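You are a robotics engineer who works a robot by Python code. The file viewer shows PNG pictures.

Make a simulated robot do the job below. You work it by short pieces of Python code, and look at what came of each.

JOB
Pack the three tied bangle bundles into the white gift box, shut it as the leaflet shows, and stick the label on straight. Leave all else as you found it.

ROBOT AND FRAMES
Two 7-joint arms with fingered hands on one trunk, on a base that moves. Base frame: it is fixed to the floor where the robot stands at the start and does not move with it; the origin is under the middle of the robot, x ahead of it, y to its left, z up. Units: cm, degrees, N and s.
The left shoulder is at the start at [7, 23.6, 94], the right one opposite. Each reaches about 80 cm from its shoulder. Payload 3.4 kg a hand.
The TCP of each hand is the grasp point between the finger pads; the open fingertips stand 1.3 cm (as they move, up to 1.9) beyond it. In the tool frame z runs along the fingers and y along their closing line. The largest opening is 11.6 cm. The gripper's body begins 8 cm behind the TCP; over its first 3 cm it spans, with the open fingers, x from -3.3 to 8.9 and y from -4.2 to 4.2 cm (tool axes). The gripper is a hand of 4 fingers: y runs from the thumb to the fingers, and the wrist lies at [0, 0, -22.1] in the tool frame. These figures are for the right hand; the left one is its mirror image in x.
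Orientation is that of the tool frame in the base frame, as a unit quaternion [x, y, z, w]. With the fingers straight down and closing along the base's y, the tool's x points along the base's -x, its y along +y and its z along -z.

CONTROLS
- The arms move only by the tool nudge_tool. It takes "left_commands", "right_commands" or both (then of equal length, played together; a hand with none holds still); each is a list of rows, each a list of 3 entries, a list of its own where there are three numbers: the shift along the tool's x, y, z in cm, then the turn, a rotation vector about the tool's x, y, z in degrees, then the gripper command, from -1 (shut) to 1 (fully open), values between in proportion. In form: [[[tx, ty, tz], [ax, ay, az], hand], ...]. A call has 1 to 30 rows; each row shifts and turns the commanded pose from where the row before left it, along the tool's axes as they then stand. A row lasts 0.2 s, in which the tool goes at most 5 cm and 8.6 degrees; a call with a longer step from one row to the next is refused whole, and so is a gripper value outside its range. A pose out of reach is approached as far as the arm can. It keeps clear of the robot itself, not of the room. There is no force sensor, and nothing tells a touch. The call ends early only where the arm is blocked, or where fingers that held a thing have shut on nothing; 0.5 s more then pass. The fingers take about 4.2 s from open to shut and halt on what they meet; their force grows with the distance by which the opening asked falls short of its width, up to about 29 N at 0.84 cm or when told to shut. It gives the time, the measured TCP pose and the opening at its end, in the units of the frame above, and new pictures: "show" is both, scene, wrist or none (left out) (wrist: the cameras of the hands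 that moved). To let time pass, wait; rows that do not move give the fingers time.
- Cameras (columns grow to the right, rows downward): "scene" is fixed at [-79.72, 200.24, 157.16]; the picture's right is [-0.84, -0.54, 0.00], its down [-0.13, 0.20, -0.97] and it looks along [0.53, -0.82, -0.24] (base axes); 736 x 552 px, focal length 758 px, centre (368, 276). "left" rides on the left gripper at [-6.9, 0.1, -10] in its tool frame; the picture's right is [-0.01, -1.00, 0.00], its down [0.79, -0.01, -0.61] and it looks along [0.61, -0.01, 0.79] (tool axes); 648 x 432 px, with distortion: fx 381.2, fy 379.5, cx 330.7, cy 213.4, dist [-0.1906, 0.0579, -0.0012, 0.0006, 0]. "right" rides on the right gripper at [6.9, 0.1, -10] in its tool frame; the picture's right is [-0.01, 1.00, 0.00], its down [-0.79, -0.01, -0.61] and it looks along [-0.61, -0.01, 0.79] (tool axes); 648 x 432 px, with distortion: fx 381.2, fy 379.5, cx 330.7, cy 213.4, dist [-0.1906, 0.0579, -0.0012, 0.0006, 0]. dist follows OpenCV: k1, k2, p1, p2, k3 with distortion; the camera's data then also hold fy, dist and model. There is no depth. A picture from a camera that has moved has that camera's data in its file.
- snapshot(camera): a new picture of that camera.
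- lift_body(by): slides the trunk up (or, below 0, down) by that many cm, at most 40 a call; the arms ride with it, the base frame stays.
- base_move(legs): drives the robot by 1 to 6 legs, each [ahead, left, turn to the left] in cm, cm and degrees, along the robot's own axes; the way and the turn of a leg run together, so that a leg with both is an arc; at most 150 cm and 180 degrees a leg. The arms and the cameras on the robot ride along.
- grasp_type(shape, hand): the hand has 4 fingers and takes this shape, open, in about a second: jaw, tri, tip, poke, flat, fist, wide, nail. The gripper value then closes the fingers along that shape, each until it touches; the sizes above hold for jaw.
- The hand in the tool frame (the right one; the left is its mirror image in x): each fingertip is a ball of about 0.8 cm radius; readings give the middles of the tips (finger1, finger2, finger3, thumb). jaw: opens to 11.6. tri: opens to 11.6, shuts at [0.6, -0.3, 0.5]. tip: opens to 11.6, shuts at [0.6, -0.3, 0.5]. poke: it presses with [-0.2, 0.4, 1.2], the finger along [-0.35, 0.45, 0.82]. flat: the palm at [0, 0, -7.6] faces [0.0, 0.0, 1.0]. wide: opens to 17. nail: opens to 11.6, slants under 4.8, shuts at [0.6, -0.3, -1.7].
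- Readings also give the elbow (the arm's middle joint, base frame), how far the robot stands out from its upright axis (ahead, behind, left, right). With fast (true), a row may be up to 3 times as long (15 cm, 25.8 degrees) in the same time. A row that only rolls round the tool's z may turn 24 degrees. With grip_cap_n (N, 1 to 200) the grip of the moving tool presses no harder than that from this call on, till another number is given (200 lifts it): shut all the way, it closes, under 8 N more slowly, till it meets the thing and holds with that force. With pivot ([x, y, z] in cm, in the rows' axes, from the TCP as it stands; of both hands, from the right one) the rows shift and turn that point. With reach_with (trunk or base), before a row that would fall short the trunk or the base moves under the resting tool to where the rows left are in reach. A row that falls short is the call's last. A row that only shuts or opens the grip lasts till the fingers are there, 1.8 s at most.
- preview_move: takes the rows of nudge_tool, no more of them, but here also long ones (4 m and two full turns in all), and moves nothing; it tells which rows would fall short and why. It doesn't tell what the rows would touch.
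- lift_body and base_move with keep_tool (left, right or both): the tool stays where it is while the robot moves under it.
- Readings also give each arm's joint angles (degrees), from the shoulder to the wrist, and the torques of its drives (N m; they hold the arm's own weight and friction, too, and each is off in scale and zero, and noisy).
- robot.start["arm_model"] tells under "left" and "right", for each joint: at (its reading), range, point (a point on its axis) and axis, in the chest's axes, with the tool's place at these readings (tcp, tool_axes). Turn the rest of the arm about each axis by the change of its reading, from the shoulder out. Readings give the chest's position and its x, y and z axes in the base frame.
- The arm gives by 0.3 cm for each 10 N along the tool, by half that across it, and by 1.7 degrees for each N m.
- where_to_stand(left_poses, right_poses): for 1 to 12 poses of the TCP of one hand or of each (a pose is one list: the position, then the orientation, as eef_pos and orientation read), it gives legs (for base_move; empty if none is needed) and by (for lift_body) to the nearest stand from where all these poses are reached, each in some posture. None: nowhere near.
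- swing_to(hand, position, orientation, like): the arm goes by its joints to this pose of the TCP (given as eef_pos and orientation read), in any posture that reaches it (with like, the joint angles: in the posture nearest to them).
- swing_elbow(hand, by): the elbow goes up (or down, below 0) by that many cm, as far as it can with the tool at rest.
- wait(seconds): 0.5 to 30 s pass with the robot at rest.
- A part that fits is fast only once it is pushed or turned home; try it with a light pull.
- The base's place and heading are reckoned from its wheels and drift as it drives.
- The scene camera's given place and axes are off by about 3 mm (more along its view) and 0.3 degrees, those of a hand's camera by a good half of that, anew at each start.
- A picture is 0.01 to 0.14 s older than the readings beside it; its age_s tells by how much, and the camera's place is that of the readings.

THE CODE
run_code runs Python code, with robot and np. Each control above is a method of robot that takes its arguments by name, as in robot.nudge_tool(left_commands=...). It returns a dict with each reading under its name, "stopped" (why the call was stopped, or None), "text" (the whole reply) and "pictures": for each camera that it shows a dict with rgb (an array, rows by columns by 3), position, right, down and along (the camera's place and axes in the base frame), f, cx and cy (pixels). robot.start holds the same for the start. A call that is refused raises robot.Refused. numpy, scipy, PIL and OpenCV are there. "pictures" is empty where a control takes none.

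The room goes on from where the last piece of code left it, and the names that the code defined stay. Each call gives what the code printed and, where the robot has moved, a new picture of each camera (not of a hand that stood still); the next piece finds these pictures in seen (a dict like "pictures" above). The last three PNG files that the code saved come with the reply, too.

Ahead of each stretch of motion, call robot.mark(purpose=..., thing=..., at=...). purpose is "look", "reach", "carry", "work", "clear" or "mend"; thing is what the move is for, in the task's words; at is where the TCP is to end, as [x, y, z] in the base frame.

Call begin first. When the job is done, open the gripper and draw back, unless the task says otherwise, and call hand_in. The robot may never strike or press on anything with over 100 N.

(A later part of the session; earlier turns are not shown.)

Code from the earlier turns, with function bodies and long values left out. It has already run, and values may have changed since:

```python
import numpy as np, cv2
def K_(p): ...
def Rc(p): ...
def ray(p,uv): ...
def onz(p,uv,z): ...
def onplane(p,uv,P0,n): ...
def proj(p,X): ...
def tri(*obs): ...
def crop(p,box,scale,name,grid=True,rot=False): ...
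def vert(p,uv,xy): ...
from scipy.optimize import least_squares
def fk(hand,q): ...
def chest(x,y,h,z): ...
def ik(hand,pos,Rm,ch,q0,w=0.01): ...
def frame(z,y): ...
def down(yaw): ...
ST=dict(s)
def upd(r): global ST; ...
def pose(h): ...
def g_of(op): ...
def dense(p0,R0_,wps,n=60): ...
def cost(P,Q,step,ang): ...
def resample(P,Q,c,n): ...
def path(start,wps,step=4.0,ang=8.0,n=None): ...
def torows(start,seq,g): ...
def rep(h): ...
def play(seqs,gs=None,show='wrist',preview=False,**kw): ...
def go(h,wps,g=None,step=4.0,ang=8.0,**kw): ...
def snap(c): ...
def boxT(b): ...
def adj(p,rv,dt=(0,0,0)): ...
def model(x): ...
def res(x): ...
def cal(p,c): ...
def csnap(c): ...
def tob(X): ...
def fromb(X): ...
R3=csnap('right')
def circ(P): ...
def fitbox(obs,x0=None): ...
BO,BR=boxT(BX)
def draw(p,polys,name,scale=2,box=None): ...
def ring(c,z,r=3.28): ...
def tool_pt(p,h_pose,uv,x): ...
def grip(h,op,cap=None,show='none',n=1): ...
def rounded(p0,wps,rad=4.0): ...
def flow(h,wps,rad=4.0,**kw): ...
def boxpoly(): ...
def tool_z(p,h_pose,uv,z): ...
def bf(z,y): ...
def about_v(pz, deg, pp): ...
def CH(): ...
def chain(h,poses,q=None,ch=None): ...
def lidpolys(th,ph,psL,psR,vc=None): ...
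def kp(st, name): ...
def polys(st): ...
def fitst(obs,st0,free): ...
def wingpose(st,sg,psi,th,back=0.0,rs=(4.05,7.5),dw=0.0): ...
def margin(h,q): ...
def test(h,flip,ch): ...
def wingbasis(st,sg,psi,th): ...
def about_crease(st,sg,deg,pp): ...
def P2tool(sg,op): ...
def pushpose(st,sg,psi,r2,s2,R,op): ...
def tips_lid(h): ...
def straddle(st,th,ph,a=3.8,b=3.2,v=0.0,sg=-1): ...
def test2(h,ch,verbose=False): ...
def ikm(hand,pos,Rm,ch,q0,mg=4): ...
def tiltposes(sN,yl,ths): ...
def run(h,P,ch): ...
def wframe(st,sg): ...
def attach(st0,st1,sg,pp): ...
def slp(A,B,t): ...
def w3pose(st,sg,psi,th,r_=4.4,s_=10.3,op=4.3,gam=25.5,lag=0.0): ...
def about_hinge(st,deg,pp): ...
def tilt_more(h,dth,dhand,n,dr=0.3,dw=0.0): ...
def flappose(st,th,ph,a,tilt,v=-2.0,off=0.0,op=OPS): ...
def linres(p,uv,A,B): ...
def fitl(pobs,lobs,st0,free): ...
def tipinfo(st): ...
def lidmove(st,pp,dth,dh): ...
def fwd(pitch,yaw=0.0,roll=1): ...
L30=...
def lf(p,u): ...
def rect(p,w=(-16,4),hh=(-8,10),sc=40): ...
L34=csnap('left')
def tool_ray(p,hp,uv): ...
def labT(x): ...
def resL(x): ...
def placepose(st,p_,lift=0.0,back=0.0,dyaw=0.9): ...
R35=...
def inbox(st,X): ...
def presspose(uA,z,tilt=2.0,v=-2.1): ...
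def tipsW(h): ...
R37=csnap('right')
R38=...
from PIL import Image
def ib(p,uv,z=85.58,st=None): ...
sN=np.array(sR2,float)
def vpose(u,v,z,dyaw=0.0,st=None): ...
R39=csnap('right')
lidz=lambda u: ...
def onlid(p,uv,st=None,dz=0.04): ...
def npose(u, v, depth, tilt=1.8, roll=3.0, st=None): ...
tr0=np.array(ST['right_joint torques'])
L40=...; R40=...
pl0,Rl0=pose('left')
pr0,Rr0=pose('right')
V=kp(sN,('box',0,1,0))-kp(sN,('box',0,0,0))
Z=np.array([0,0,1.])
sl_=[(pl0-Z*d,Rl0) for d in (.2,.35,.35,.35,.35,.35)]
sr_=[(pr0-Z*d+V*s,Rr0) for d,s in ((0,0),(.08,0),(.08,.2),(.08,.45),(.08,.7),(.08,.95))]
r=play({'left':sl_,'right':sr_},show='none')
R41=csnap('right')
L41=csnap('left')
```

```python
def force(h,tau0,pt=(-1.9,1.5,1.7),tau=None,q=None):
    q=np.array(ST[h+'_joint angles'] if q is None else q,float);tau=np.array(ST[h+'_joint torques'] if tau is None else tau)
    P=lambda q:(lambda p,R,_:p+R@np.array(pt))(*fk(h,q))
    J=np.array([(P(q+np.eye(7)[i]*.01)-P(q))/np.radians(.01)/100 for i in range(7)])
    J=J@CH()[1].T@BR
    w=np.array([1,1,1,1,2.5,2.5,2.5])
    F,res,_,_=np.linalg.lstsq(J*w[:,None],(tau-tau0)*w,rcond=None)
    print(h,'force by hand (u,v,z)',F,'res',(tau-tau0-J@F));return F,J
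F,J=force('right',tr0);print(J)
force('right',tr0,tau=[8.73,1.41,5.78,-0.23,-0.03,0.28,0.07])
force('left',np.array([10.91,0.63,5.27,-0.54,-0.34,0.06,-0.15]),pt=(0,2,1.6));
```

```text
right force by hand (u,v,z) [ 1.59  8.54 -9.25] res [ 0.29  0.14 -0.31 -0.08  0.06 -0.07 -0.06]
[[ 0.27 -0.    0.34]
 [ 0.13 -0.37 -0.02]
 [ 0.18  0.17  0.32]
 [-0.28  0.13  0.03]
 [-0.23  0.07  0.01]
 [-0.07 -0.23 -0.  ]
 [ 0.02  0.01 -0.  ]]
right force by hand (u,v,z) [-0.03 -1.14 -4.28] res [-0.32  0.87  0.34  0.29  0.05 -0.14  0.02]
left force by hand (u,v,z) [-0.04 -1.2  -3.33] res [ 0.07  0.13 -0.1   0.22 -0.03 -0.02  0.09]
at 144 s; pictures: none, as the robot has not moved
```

```python
pl0,Rl0=pose('left');pr0,Rr0=pose('right')
sl_=[(pl0-Z*d,Rl0) for d in (.15,.15,.15,.15)]
sr_=[(pr0+Z*d+V*s,Rr0) for d,s in ((.05,0.05),(.08,.25),(.08,.45),(.08,.65))]
robot.mark(purpose='mend',thing='label',at=list(map(float,sr_[-1][0])))
r=play({'left':sl_,'right':sr_},show='none')
print(r['stopped'],[inbox(sN,x) for x in tipsW('right')],[inbox(sN,x) for x in tipsW('left')])
print(ST['left_joint torques'],ST['right_joint torques']);force('right',tr0)
R42=csnap('right');L42=csnap('left')
crop(R42,(180,150,520,370),4,'a.png')
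crop(L42,(210,280,410,420),7,'b.png')
```

```text
left pos [ 64.27 -13.02  87.61] z [ 0.37  0.08 -0.93] y [-0.91 -0.19 -0.38] open 1.56 q [96.6, 26.3, -103.2, 117.3, -112.1, 79.3, 95.4] elb [47.43, 13.78, 114.0]
   err [-0.03  0.02  0.2 ] 0.11 rows 4 t 145.5
right pos [ 65.61 -27.85  87.05] z [ 0.04 -0.05 -1.  ] y [-0.98 -0.2  -0.03] open 3.46 q [83.0, 38.0, -87.2, 111.7, -98.3, 93.1, 73.1] elb [58.92, -56.53, 109.39]
   err [ 0.13  0.03 -0.21] 0.36 rows 4 t 145.5
None [array([-3.19, -8.57, 86.61]), array([-3.14, -4.73, 86.38]), array([ 1.99, -4.68, 86.44]), array([ 2.05, -8.49, 86.71])] [array([-0.26, 10.07, 86.68]), array([-0.05,  6.27, 86.67]), array([ 2.61,  6.25, 87.67]), array([ 2.63, 10.01, 87.86])]
[8.54, 0.01, 3.62, -0.15, 0.01, -0.4, -0.09] [8.96, -3.18, 6.94, 0.09, 0.26, -2.03, 0.24]
right force by hand (u,v,z) [ 1.63  9.2  -6.  ] res [ 0.06 -0.17 -0.05 -0.21  0.02  0.03 -0.  ]
at 145 s; pictures: scene, right, a.png, b.png
```

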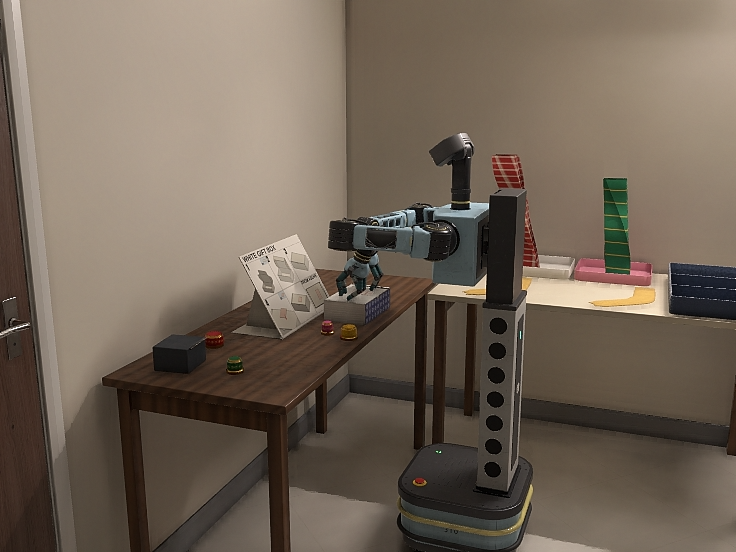

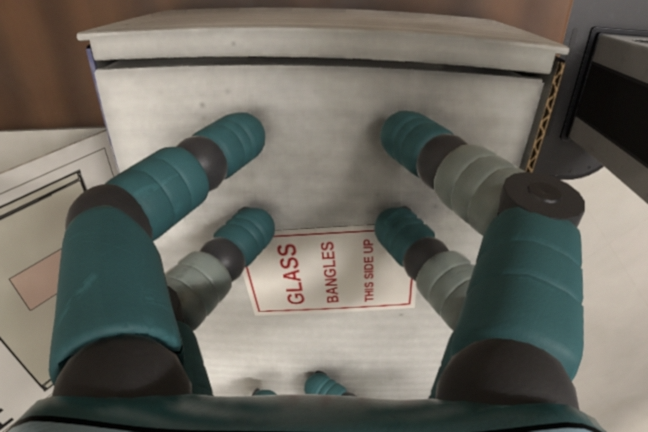

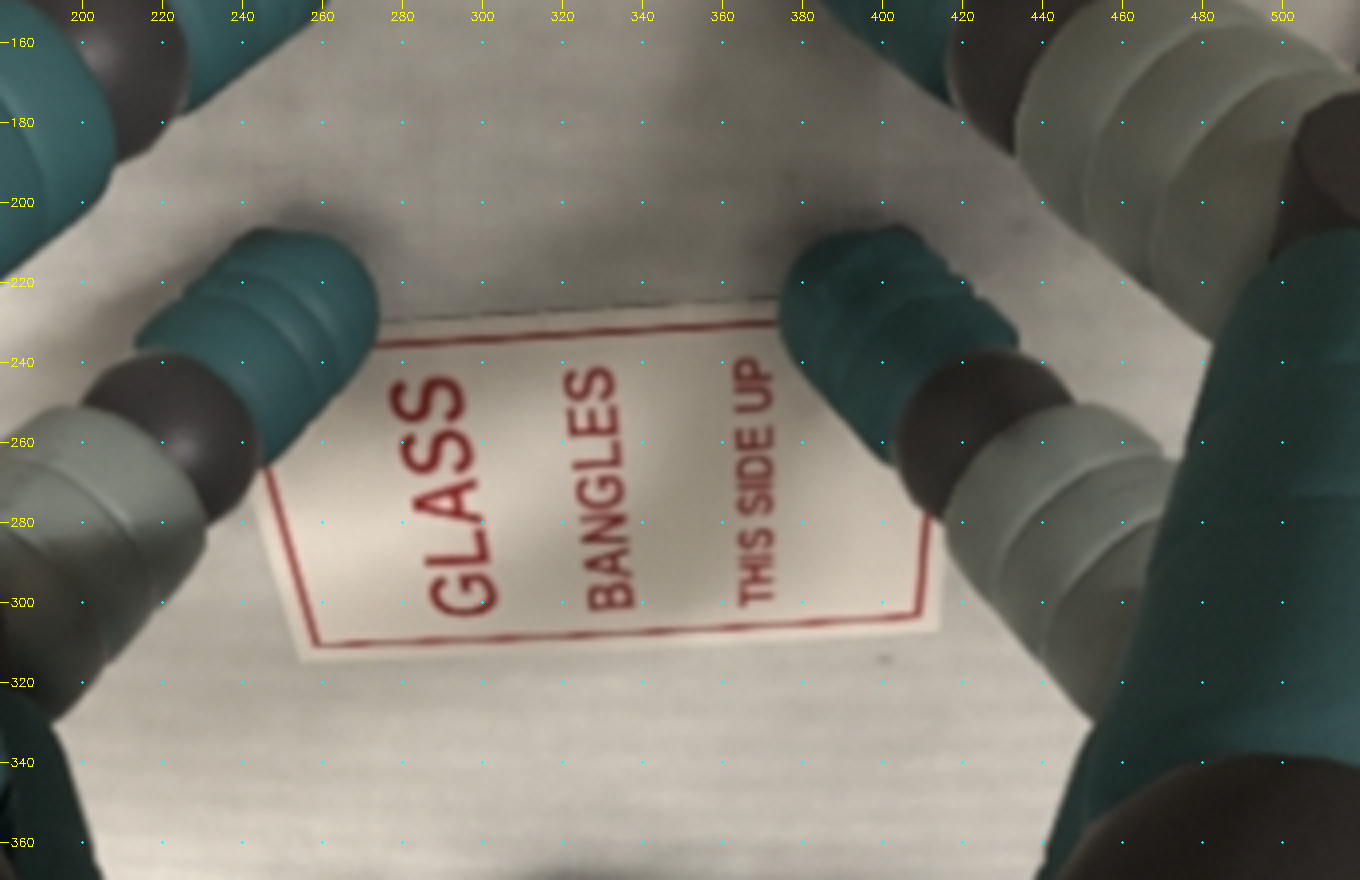

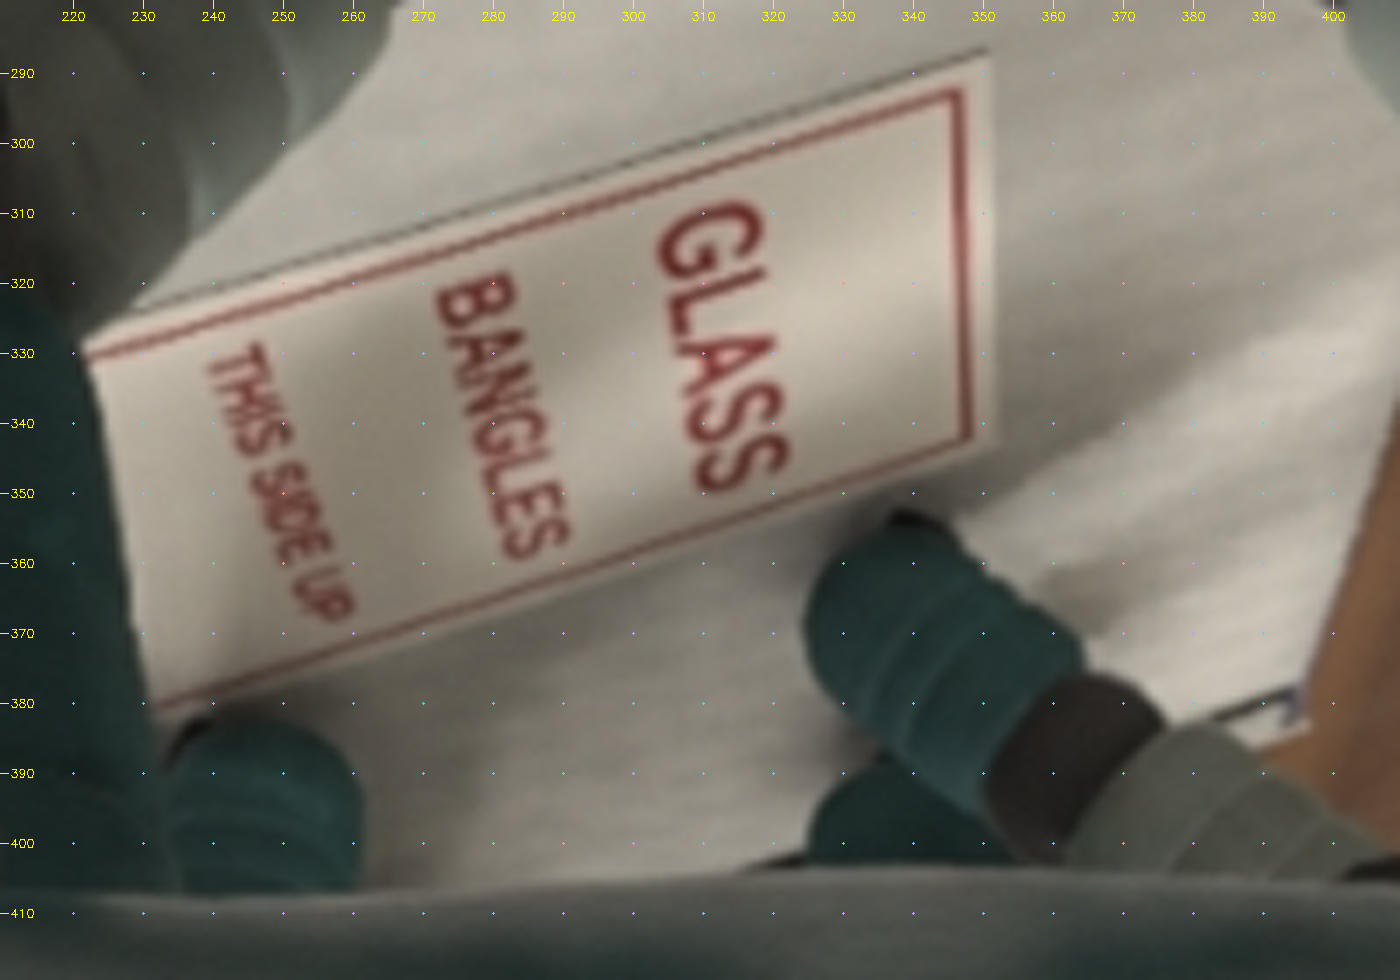

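```python
def spotc(p,uv,r=5):
    im=p['rgb'].astype(float).mean(2);x,y=int(round(uv[0])),int(round(uv[1]))
    sm=cv2.GaussianBlur(im,(0,0),1.0);d=cv2.GaussianBlur(im,(0,0),3.0)-sm
    w=d[y-3:y+4,x-3:x+4];j,i=np.unravel_index(w.argmax(),w.shape);x+=i-3;y+=j-3
    w=np.clip(d[y-2:y+3,x-3:x+4]-.4*d[y,x],0,None);J,I=np.mgrid[-2:3,-3:4]
    return np.array([x+(w*I).sum()/w.sum(),y+(w*J).sum()/w.sum()])
def labfit(p,x0,st=None,band=.13,verbose=True):
    st=sN if st is None else st
    im=p['rgb'].astype(float);red=(im[...,0]-im[...,1])/(im.sum(2)+1)
    ys,xs=np.nonzero((red>0.085)&(im[...,1]<im[...,2]*1.22+4))
    Rr=lambda a:np.array([[np.cos(a),-np.sin(a)],[np.sin(a),np.cos(a)]])
    c=np.array([proj(p,kp(st,('box',*(Rr(np.radians(x0[2]))@[a,b_]+x0[:2]),85.45))) for a,b_ in [(-4.5,-3.2),(-4.5,3.2),(4.5,3.2),(4.5,-3.2)]])
    m=np.zeros(red.shape,np.uint8);cv2.fillPoly(m,[c.round().astype(np.int32)],1);k=m[ys,xs]>0;ys,xs=ys[k],xs[k]
    P=np.array([onlid(p,(x,y),st)[:2] for x,y in zip(xs,ys)]);w=np.sqrt(red[ys,xs]-.08)
    x=np.r_[x0,3.58,2.26]
    def dist(x):
        Q=(P-x[:2])@Rr(np.radians(x[2]));a=np.abs(Q[:,0])-x[3];b_=np.abs(Q[:,1])-x[4];return np.maximum(a,b_)
    for bd in (.35,.22,band,band):
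        k=np.abs(dist(x))<bd
        x=least_squares(lambda x:np.r_[(dist(x)*w)[k],.15*(x[3]-3.58),.15*(x[4]-2.26)],x).x
    if verbose: print('label u,v,yaw,hl,hw',x,k.sum())
    return x
for nm,p,x0,s1,s2 in [('39',R39,(-.6,-2.35,5.8),(426.5,198),(399.5,294.7)),('40',R40,(-.6,-2.55,5.8),(430.5,214),(401,319.5)),('41',R41,(-.5,-2.3,5.4),(433,205.5),(401.5,314.5)),('42',R42,(-.45,-1.7,4.2),(434,205),(400.5,314.3))]:
    x=labfit(p,np.array(x0));a=np.radians(x[2]);Rr=np.array([[np.cos(a),-np.sin(a)],[np.sin(a),np.cos(a)]])
    print(nm,[np.round((onlid(p,spotc(p,s))[:2]-x[:2])@Rr,3).tolist() for s in (s1,s2)])
pr0,Rr0=pose('right')
sr_=[(pr0+Z*d,Rr0) for d in (.06,.12,.17)]
robot.mark(purpose='mend',thing='label',at=list(map(float,sr_[-1][0])))
r=play({'right':sr_},show='none')
print(r['stopped'],[inbox(sN,x) for x in tipsW('right')])
print(ST['left_joint torques'],ST['right_joint torques']);force('right',tr0)
R43=csnap('right');L43=csnap('left')
crop(R43,(180,150,520,370),4,'a.png')
crop(L43,(210,280,410,420),7,'b.png')
labfit(R43,np.array((-.45,-1.7,4.2)))
```

```text
label u,v,yaw,hl,hw [-0.62 -2.31  5.88  3.57  2.23] 366
39 [[-4.309, -3.221], [-3.201, 2.972]]
label u,v,yaw,hl,hw [-0.61 -2.55  5.8   3.56  2.23] 494
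40 [[-4.301, -3.221], [-3.185, 2.955]]
label u,v,yaw,hl,hw [-0.52 -2.28  5.46  3.58  2.24] 453
41 [[-4.327, -3.221], [-3.203, 2.973]]
label u,v,yaw,hl,hw [-0.52 -1.71  4.35  3.57  2.23] 448
42 [[-4.312, -3.201], [-3.201, 2.978]]
right pos [ 65.62 -27.81  87.04] z [ 0.04 -0.05 -1.  ] y [-0.98 -0.2  -0.03] open 3.48 q [83.0, 37.8, -87.2, 111.4, -98.2, 93.2, 73.0] elb [59.0, -56.65, 109.31]
   err [ 0.01  0.04 -0.18] 0.16 rows 3 t 146.5
None [array([-3.17, -8.54, 86.6 ]), array([-3.12, -4.69, 86.38]), array([ 2.01, -4.64, 86.42]), array([ 2.07, -8.45, 86.7 ])]
[8.9, -0.55, 3.48, 0.27, 0.19, -0.35, -0.11] [10.42, -3.15, 7.68, 0.21, 0.18, -2.1, 0.28]
right force by hand (u,v,z) [ 2.09  9.19 -2.91] res [ 0.35 -0.16 -0.38 -0.06  0.02 -0.    0.03]
label u,v,yaw,hl,hw [-0.54 -1.69  4.47  3.57  2.23] 435
at 146 s; pictures: scene, a.png, b.png
```

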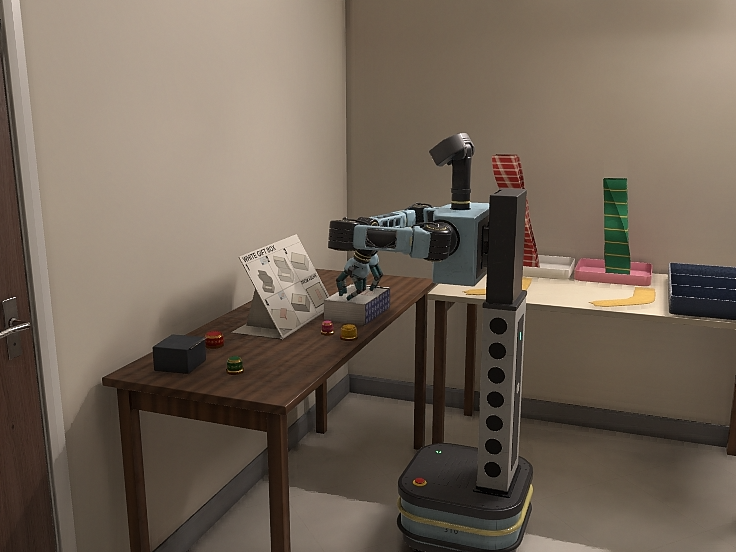

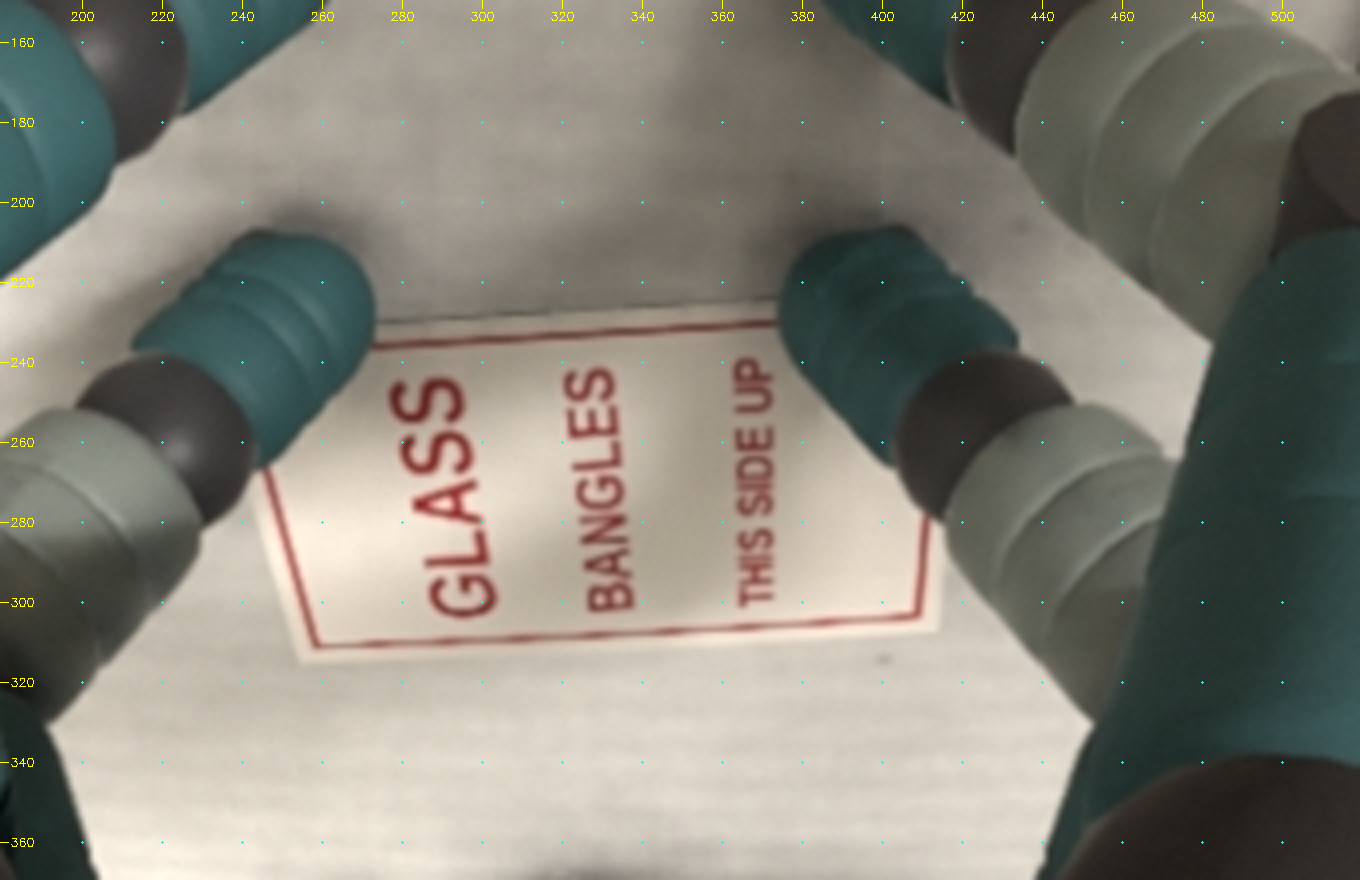

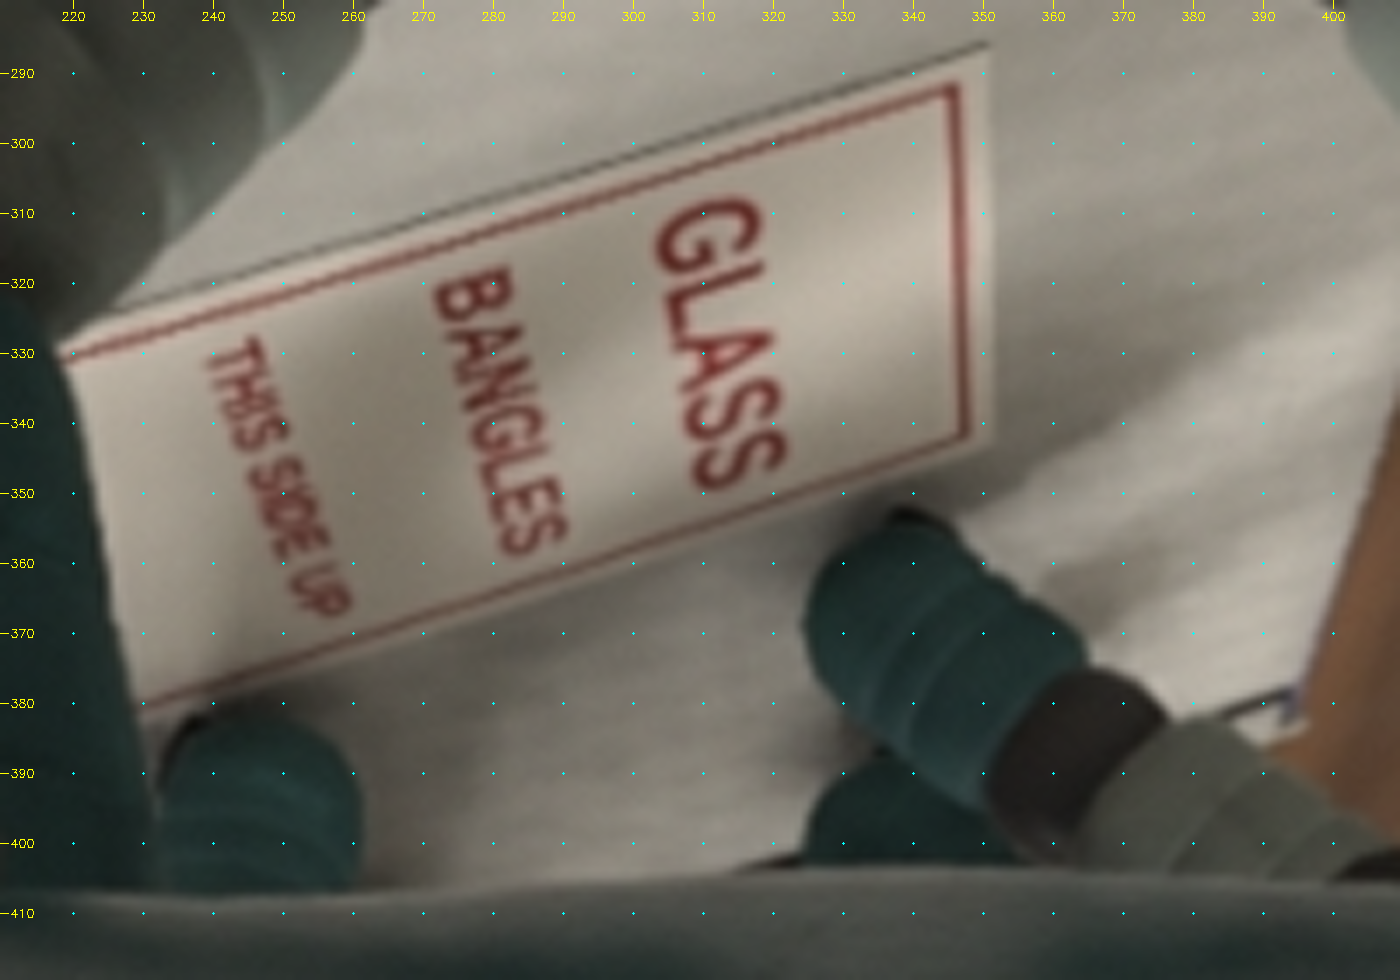

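```python
import linecache
fn=presspose.__code__.co_filename;print(fn)
ks=[k for k in linecache.cache if k[:5]==fn[:5] and '<' in k];print(ks[-16:])
i=ks.index(fn) if fn in ks else None
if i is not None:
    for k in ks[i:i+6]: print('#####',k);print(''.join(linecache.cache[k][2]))
for n,uv in dict(farR=(390,106.5),j1R=(466,110),bR1=(425,116.5),bR2=(462,119),bF1=(392,164),bF2=(387,206),bL1=(424,223.7),bL2=(440,224),j1L=(450,232)).items(): print(n,onlid(R37,uv))
for n,uv in dict(farR=(397,106),j1R=(475,101),bR1=(422,111.5),bR2=(470,108.7),bF1=(404.5,170),bF2=(404,208),bL1=(417,219),bL2=(456,216)).items(): print(n,onlid(R38,uv))
print('spot',onlid(R37,spotc(R37,(635,75))),onlid(R38,spotc(R38,(634,74))))
```

```text
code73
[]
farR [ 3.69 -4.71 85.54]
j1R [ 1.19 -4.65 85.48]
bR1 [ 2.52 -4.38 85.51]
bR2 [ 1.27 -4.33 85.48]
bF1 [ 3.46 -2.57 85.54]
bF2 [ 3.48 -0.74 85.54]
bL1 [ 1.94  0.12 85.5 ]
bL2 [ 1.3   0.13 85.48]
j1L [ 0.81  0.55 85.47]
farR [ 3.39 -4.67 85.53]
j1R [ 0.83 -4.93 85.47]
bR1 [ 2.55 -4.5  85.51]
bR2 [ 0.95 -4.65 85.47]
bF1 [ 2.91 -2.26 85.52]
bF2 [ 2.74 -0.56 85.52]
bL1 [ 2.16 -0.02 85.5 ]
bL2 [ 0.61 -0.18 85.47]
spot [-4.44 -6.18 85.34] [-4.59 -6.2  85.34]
at 146 s; pictures: none, as the robot has not moved
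```

```python
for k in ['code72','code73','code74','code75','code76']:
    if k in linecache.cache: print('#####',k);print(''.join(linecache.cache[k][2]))
Image.fromarray(R3['rgb']).resize((1296,864),Image.LANCZOS).save('a.png')
Image.fromarray(L30['rgb']).resize((1296,864),Image.LANCZOS).save('b.png')
Image.fromarray(L34['rgb']).resize((1296,864),Image.LANCZOS).save('c.png')
```

```text
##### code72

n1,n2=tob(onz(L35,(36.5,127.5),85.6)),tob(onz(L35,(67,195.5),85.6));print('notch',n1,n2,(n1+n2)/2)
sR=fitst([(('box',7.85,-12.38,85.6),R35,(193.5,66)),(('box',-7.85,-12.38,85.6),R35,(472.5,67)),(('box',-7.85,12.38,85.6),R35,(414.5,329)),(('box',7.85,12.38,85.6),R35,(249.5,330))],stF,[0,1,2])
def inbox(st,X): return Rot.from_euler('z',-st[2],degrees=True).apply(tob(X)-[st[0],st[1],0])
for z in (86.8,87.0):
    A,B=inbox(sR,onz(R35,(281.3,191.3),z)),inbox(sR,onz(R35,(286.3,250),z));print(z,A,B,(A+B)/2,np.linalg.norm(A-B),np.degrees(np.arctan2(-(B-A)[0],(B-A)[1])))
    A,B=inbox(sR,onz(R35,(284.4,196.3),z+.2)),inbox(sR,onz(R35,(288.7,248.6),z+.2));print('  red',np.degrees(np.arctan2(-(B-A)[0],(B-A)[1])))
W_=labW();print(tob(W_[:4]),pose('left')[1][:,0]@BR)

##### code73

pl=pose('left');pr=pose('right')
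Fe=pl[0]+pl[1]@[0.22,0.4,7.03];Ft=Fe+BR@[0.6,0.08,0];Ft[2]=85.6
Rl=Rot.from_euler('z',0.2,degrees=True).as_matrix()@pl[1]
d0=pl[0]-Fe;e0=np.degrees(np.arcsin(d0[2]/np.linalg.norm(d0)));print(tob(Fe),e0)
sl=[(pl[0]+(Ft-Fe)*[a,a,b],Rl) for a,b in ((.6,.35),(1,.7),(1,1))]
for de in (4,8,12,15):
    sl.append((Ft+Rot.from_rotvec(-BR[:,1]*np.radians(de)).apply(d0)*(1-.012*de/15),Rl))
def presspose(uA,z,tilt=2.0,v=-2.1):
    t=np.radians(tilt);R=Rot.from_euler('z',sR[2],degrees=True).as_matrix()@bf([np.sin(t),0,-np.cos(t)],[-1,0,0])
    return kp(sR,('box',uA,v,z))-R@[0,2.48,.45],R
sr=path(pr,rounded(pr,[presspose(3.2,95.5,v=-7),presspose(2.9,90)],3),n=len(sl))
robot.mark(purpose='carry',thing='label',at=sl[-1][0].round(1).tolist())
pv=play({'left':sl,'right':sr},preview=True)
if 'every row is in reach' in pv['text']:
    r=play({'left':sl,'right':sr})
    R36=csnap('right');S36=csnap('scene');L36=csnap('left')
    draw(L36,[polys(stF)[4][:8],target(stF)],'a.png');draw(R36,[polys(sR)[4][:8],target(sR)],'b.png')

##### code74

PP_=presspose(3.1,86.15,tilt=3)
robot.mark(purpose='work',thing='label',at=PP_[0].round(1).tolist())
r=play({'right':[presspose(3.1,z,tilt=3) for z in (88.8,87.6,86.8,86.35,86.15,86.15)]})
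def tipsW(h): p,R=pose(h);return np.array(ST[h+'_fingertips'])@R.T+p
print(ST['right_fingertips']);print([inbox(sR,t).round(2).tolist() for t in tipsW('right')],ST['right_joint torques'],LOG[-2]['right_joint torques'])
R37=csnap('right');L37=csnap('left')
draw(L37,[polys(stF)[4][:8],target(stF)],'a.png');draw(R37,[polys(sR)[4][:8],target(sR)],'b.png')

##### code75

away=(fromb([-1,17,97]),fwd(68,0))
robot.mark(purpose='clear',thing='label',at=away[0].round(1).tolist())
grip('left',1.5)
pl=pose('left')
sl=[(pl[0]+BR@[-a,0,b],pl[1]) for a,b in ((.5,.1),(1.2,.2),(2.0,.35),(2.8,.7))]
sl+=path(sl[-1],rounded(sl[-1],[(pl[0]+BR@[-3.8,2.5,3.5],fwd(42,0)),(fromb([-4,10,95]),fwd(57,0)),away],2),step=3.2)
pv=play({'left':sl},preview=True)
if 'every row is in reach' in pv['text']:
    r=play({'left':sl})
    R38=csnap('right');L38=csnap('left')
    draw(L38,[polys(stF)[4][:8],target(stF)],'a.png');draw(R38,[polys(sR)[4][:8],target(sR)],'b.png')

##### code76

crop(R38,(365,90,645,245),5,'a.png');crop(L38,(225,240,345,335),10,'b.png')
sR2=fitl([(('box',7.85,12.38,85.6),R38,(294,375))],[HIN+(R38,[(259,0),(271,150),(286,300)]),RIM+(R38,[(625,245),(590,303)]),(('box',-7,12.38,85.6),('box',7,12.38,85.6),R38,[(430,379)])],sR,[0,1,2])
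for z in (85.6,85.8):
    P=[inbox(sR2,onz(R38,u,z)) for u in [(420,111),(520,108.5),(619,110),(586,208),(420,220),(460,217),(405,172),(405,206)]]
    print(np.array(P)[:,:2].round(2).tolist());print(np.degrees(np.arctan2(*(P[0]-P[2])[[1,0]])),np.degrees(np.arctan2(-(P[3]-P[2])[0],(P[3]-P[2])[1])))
at 146 s; pictures: a.png, b.png, c.png
```

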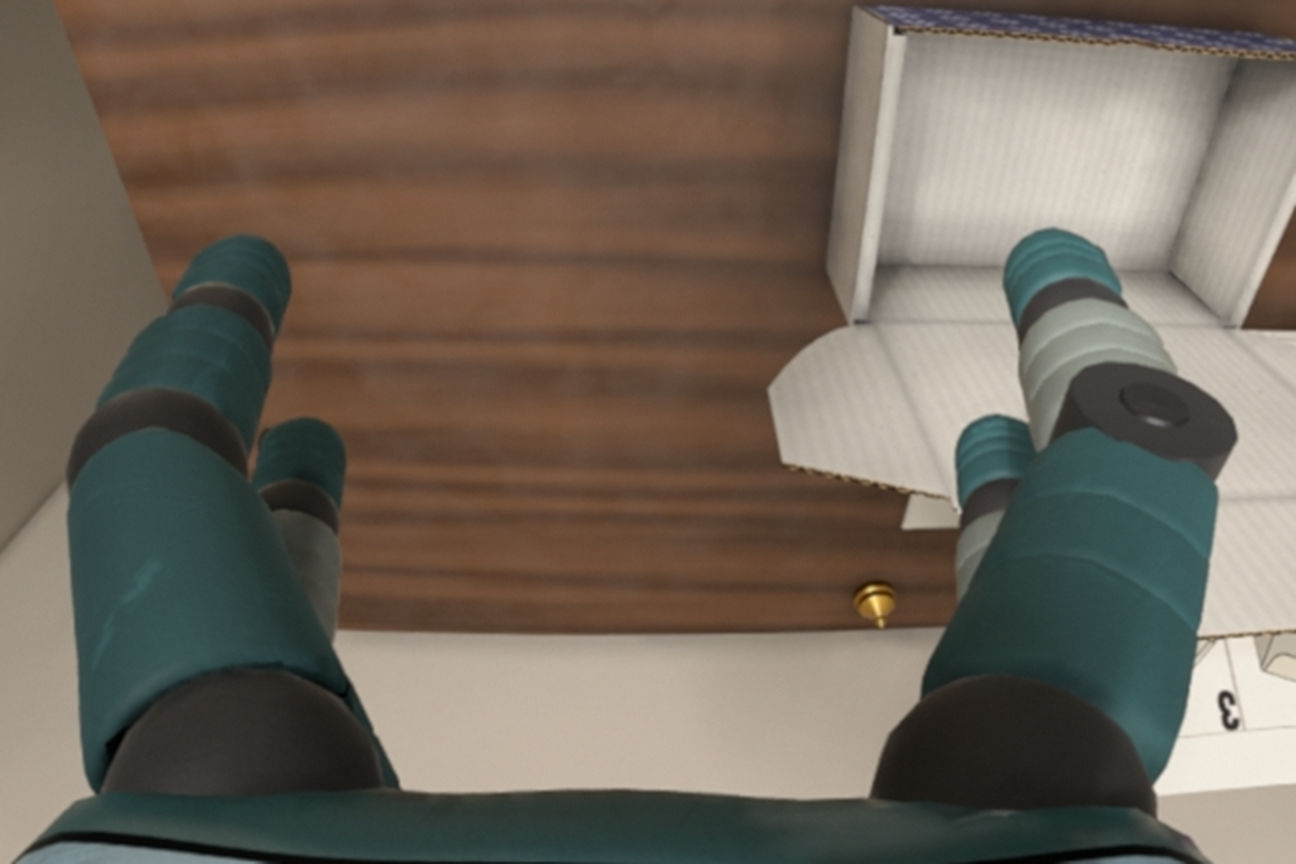

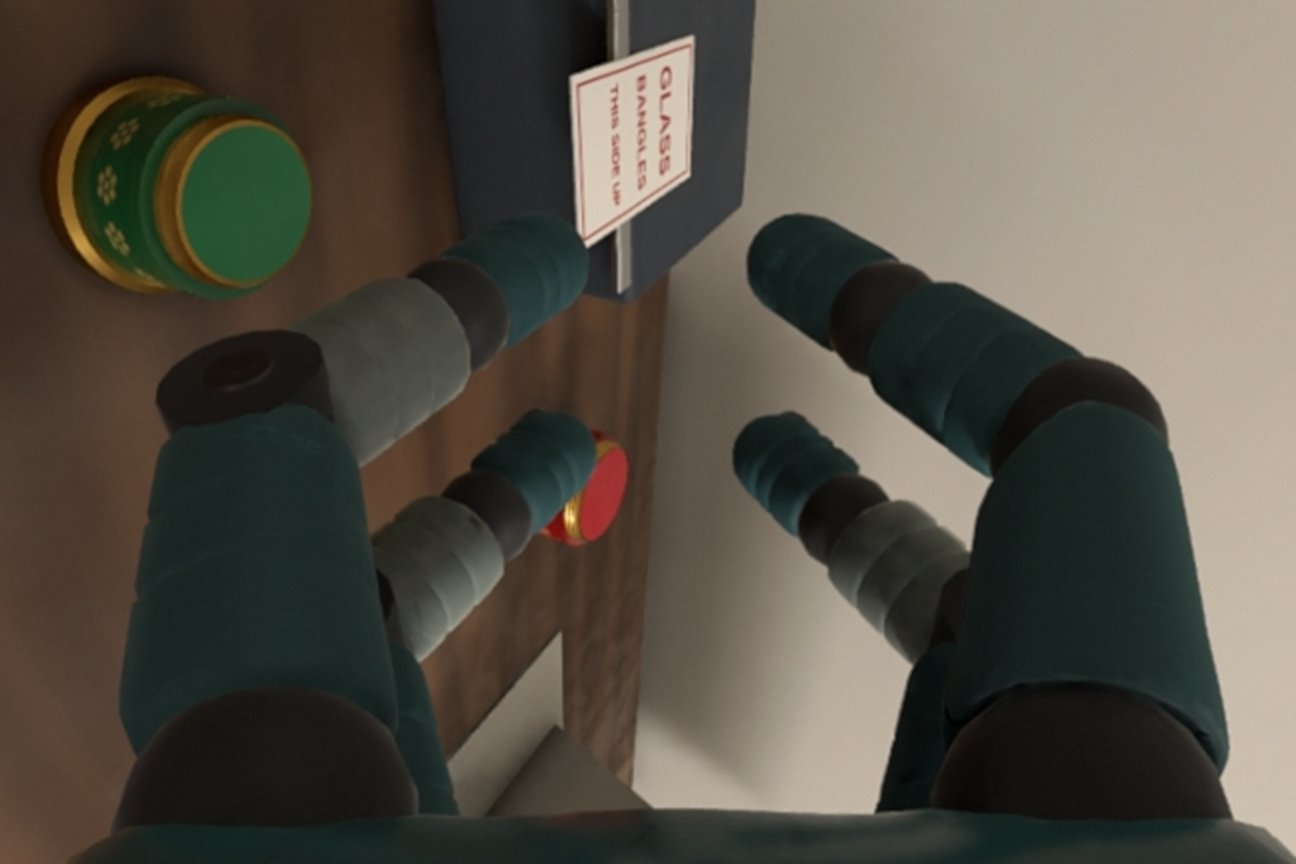

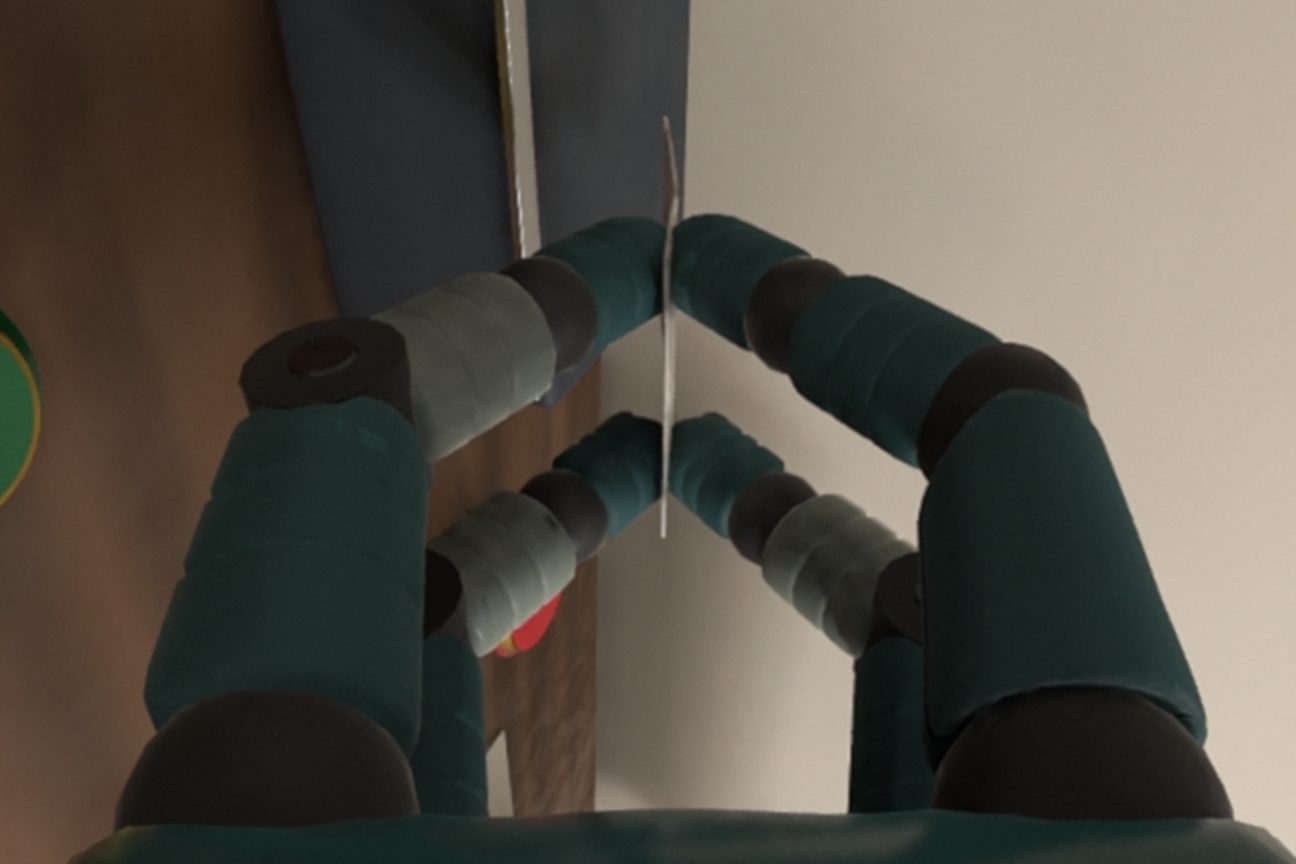

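```python
pr0,Rr0=pose('right')
sr_=[(pr0+Z*d,Rr0) for d in (.15,.3,.45,.6)]
robot.mark(purpose='mend',thing='label',at=list(map(float,sr_[-1][0])))
r=play({'right':sr_},show='none')
print(r['stopped'],[inbox(sN,x) for x in tipsW('right')])
print(ST['left_joint torques'],ST['right_joint torques']);force('right',tr0)
R44=csnap('right');L44=csnap('left')
crop(R44,(180,150,520,370),4,'a.png')
crop(L44,(210,280,410,420),7,'b.png')
labfit(R44,np.array((-.45,-1.7,4.2)))
```

```text
right pos [ 65.52 -27.62  87.65] z [ 0.04 -0.05 -1.  ] y [-0.98 -0.2  -0.03] open 3.5 q [83.5, 37.6, -86.7, 111.4, -97.5, 93.9, 73.3] elb [58.84, -56.43, 109.4]
   err [-0.1   0.19  0.01] 0.07 rows 4 t 147.6
None [array([-3.23, -8.33, 87.21]), array([-3.21, -4.6 , 87.02]), array([ 1.95, -4.43, 87.03]), array([ 2.01, -8.25, 87.31])]
[8.66, 0.87, 3.17, 0.01, 0.07, -0.06, -0.09] [11.09, -0.17, 7.37, -0.16, 0.03, 0.15, 0.12]
right force by hand (u,v,z) [-0.02  0.07  1.44] res [ 0.1  -0.17 -0.11  0.04 -0.02  0.03  0.05]
label u,v,yaw,hl,hw [-0.69 -1.6   3.85  3.56  2.22] 384
at 148 s; pictures: scene, right, a.png, b.png
```

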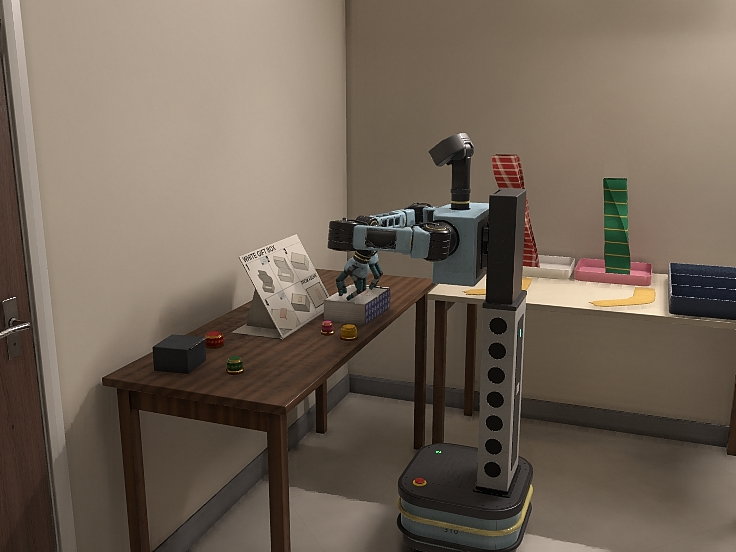

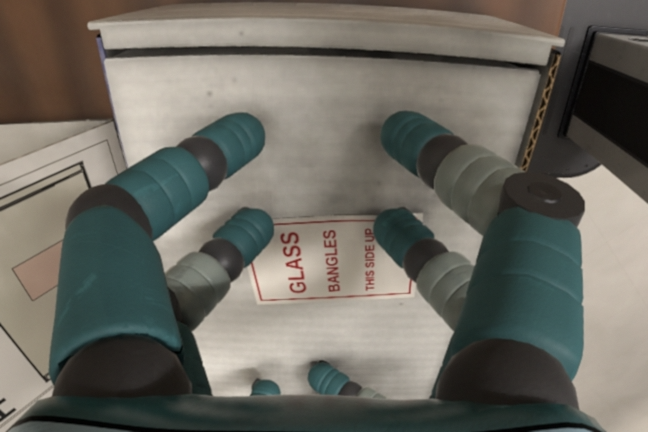

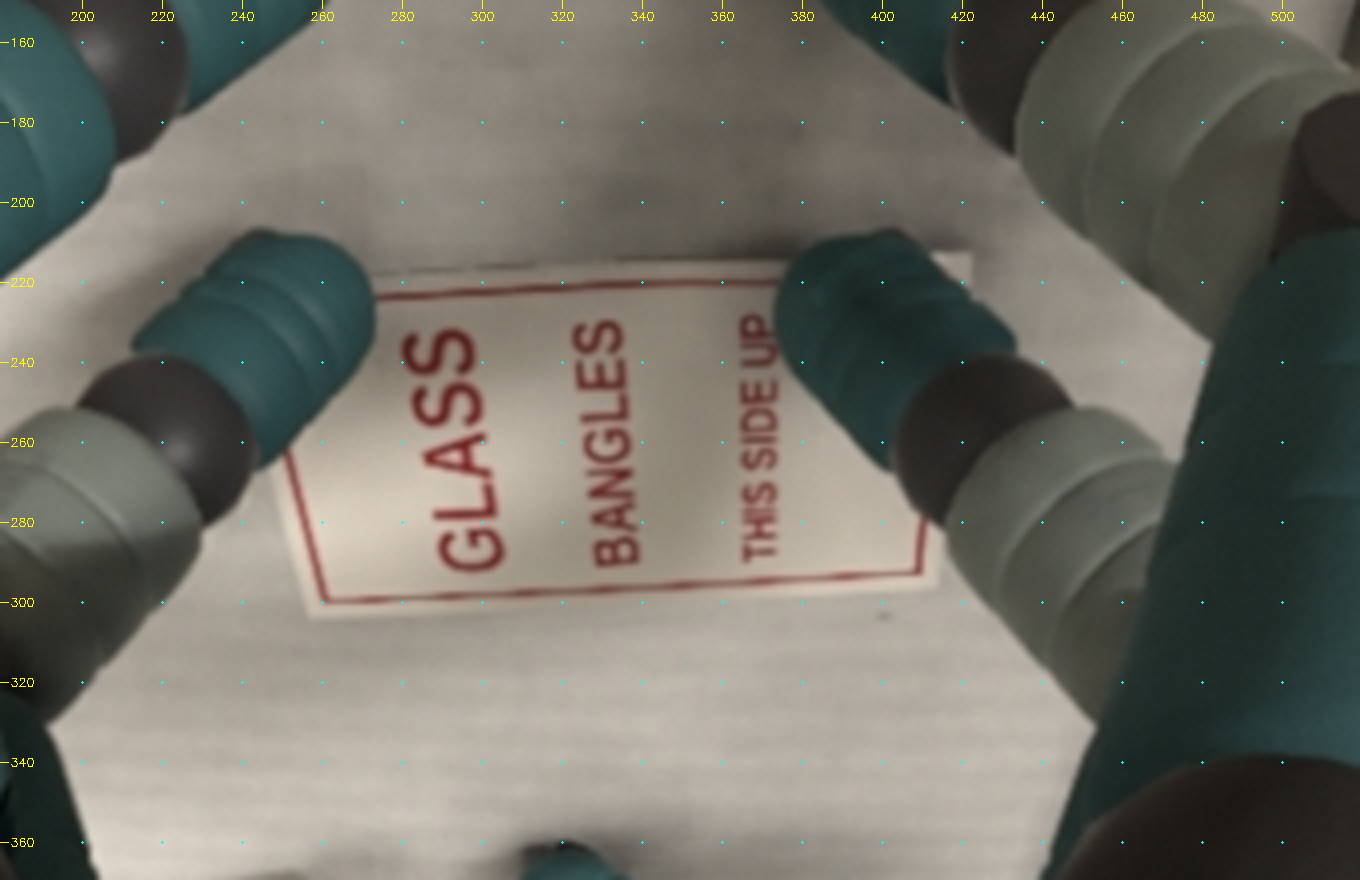

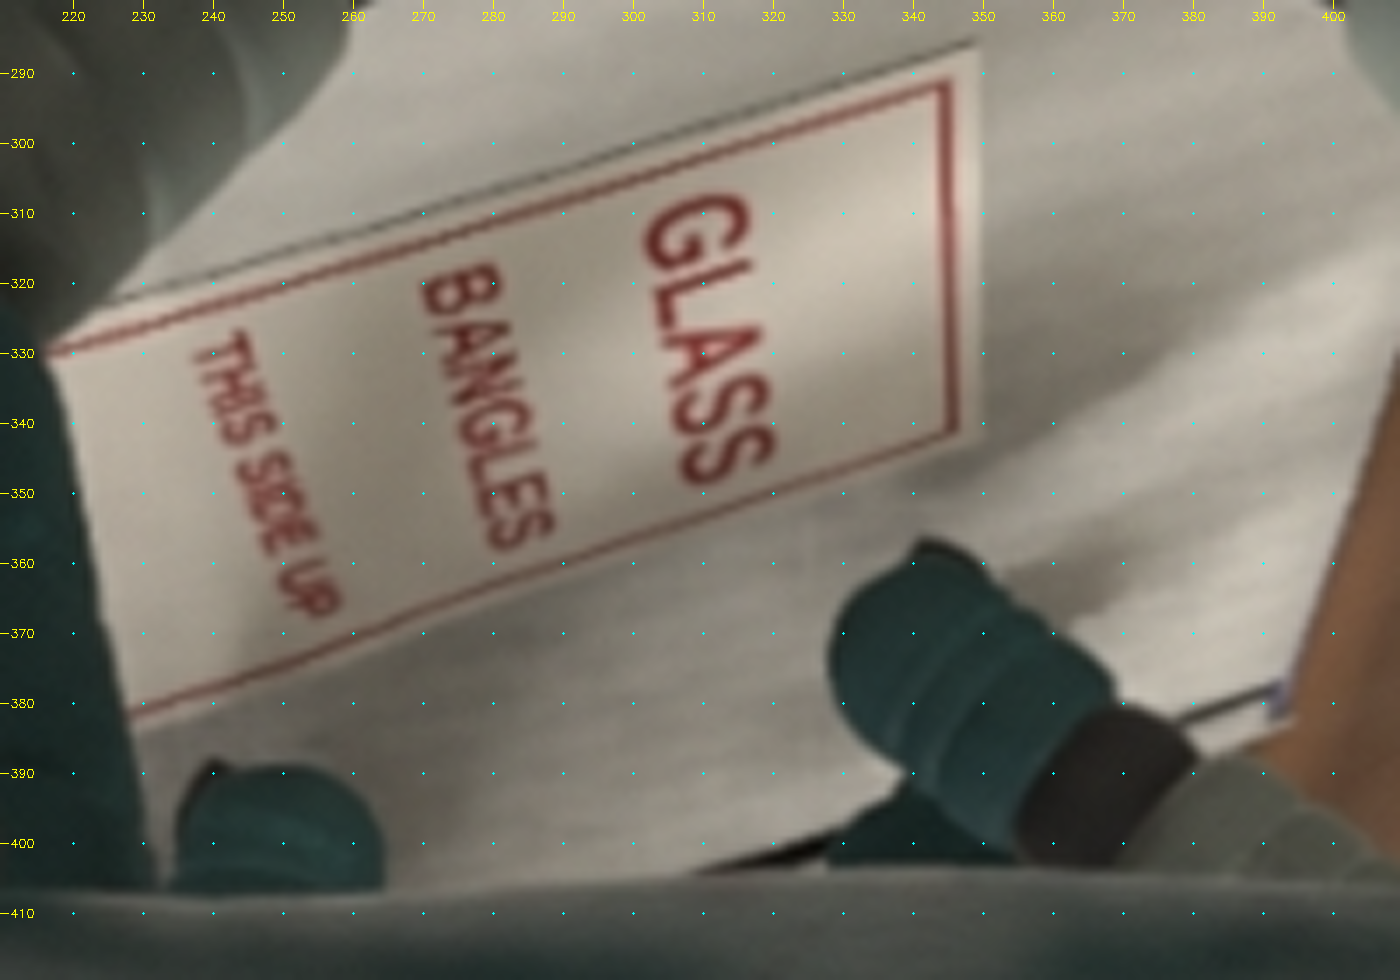

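```python
def avg(cam,n=6):
    ps_=[csnap(cam) for _ in range(n)];p=dict(ps_[0]);p['rgb']=np.mean([q['rgb'].astype(float) for q in ps_],0).round().astype(np.uint8);return p
R45=csnap('right');L45=csnap('left')
print(np.abs(R45['rgb'].astype(int)-R44['rgb']).mean())
def rect(p,st,name=None,ext=(-6,5,-6,2.5),s=110):
    us=np.arange(ext[1],ext[0],-1/s);vs=np.arange(ext[2],ext[3],1/s)
    Uu,Vv=np.meshgrid(us,vs);o=kp(st,('box',0,0,0));eu=kp(st,('box',1,0,0))-o;ev=kp(st,('box',0,1,0))-o
    P=o+Uu[...,None]*eu+Vv[...,None]*ev+(lidz(Uu)+.04)[...,None]*np.array([0,0,1.])
    uv=proj(p,P.reshape(-1,3)).reshape(*Uu.shape,2).astype(np.float32)
    im=cv2.remap(p['rgb'],uv[...,0],uv[...,1],cv2.INTER_CUBIC)
    if name: Image.fromarray(im).save(name)
    return im
def edgeprof(p,x,side,st=None):
    st=sN if st is None else st
    im=p['rgb'].astype(np.float32);red=(im[...,0]-im[...,1])/(im.sum(2)+1)
    a=np.radians(x[2]);Rr=np.array([[np.cos(a),-np.sin(a)],[np.sin(a),np.cos(a)]]);out=[]
    for l in np.arange(-3.25,3.3,.5):
        ws=np.linspace(-.5,.5,41);v=np.zeros(41)
        for dl in np.linspace(-.2,.2,5):
            Q=np.c_[np.full(41,l+dl),side*2.235+ws]@Rr.T+x[:2]
            uv=proj(p,np.array([kp(st,('box',q[0],q[1],lidz(q[0])+.04)) for q in Q])).astype(np.float32)
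            v+=cv2.remap(red,uv[None,:,0],uv[None,:,1],cv2.INTER_LINEAR)[0]/5
        w=np.clip(v-(v.max()+np.median(v))/2,0,None)
        out.append((w*ws).sum()/w.sum() if v.max()>.075 else np.nan)
    return np.array(out)
for nm,p in [('R43',R43),('R44',R44),('R45',R45),('L43',L43),('L44',L44),('L45',L45)]:
    x=np.array([-.54,-1.69,4.47]) if '43' in nm else np.array([-.68,-1.64,4.4])
    print(nm,'right',edgeprof(p,x,-1));print(nm,'left ',edgeprof(p,x,1))
crop(R45,(290,195,440,245),9,'a.png',grid=False)
crop(R37,(400,90,580,190),7,'b.png',grid=False)
crop(R35,(260,170,400,280),9,'c.png',grid=False)
```

```text
10.012315910303307
R43 right [  nan   nan   nan  0.14  0.   -0.    0.09 -0.   -0.    0.02  0.16   nan   nan   nan]
R43 left  [-0.01 -0.01 -0.   -0.22   nan -0.01 -0.38 -0.23 -0.01 -0.   -0.48  0.   -0.     nan]
R44 right [ nan  nan  nan 0.13 0.1  0.07 0.05 0.05 0.04 0.04 0.05  nan  nan  nan]
R44 left  [  nan  0.04   nan -0.09  0.03  0.03 -0.25 -0.22  0.02  0.02 -0.47  0.02  0.02  0.02]
R45 right [ nan  nan  nan  nan 0.1  0.07 0.05 0.05 0.04 0.04 0.04  nan  nan  nan]
R45 left  [  nan  0.04   nan -0.09   nan  0.03 -0.28 -0.22  0.02  0.02 -0.47  0.02  0.02  0.02]
L43 right [ nan  nan  nan 0.47  nan  nan 0.46  nan  nan 0.46 0.45  nan  nan  nan]
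L43 left  [  nan   nan -0.06 -0.14 -0.08 -0.09 -0.13 -0.11 -0.12 -0.13   nan -0.14 -0.16 -0.18]
L44 right [  nan   nan -0.37  0.42   nan   nan  0.41   nan   nan  0.39  0.44   nan   nan   nan]
L44 left  [  nan   nan -0.17 -0.17   nan -0.19 -0.21 -0.21 -0.23 -0.24 -0.25 -0.26 -0.27 -0.33]
L45 right [  nan   nan -0.37  0.43   nan   nan  0.42   nan   nan  0.39  0.44   nan   nan   nan]
L45 left  [  nan   nan -0.16 -0.17 -0.18 -0.2  -0.21 -0.22 -0.23 -0.24   nan -0.26 -0.28 -0.33]
at 148 s; pictures: a.png, b.png, c.png
```

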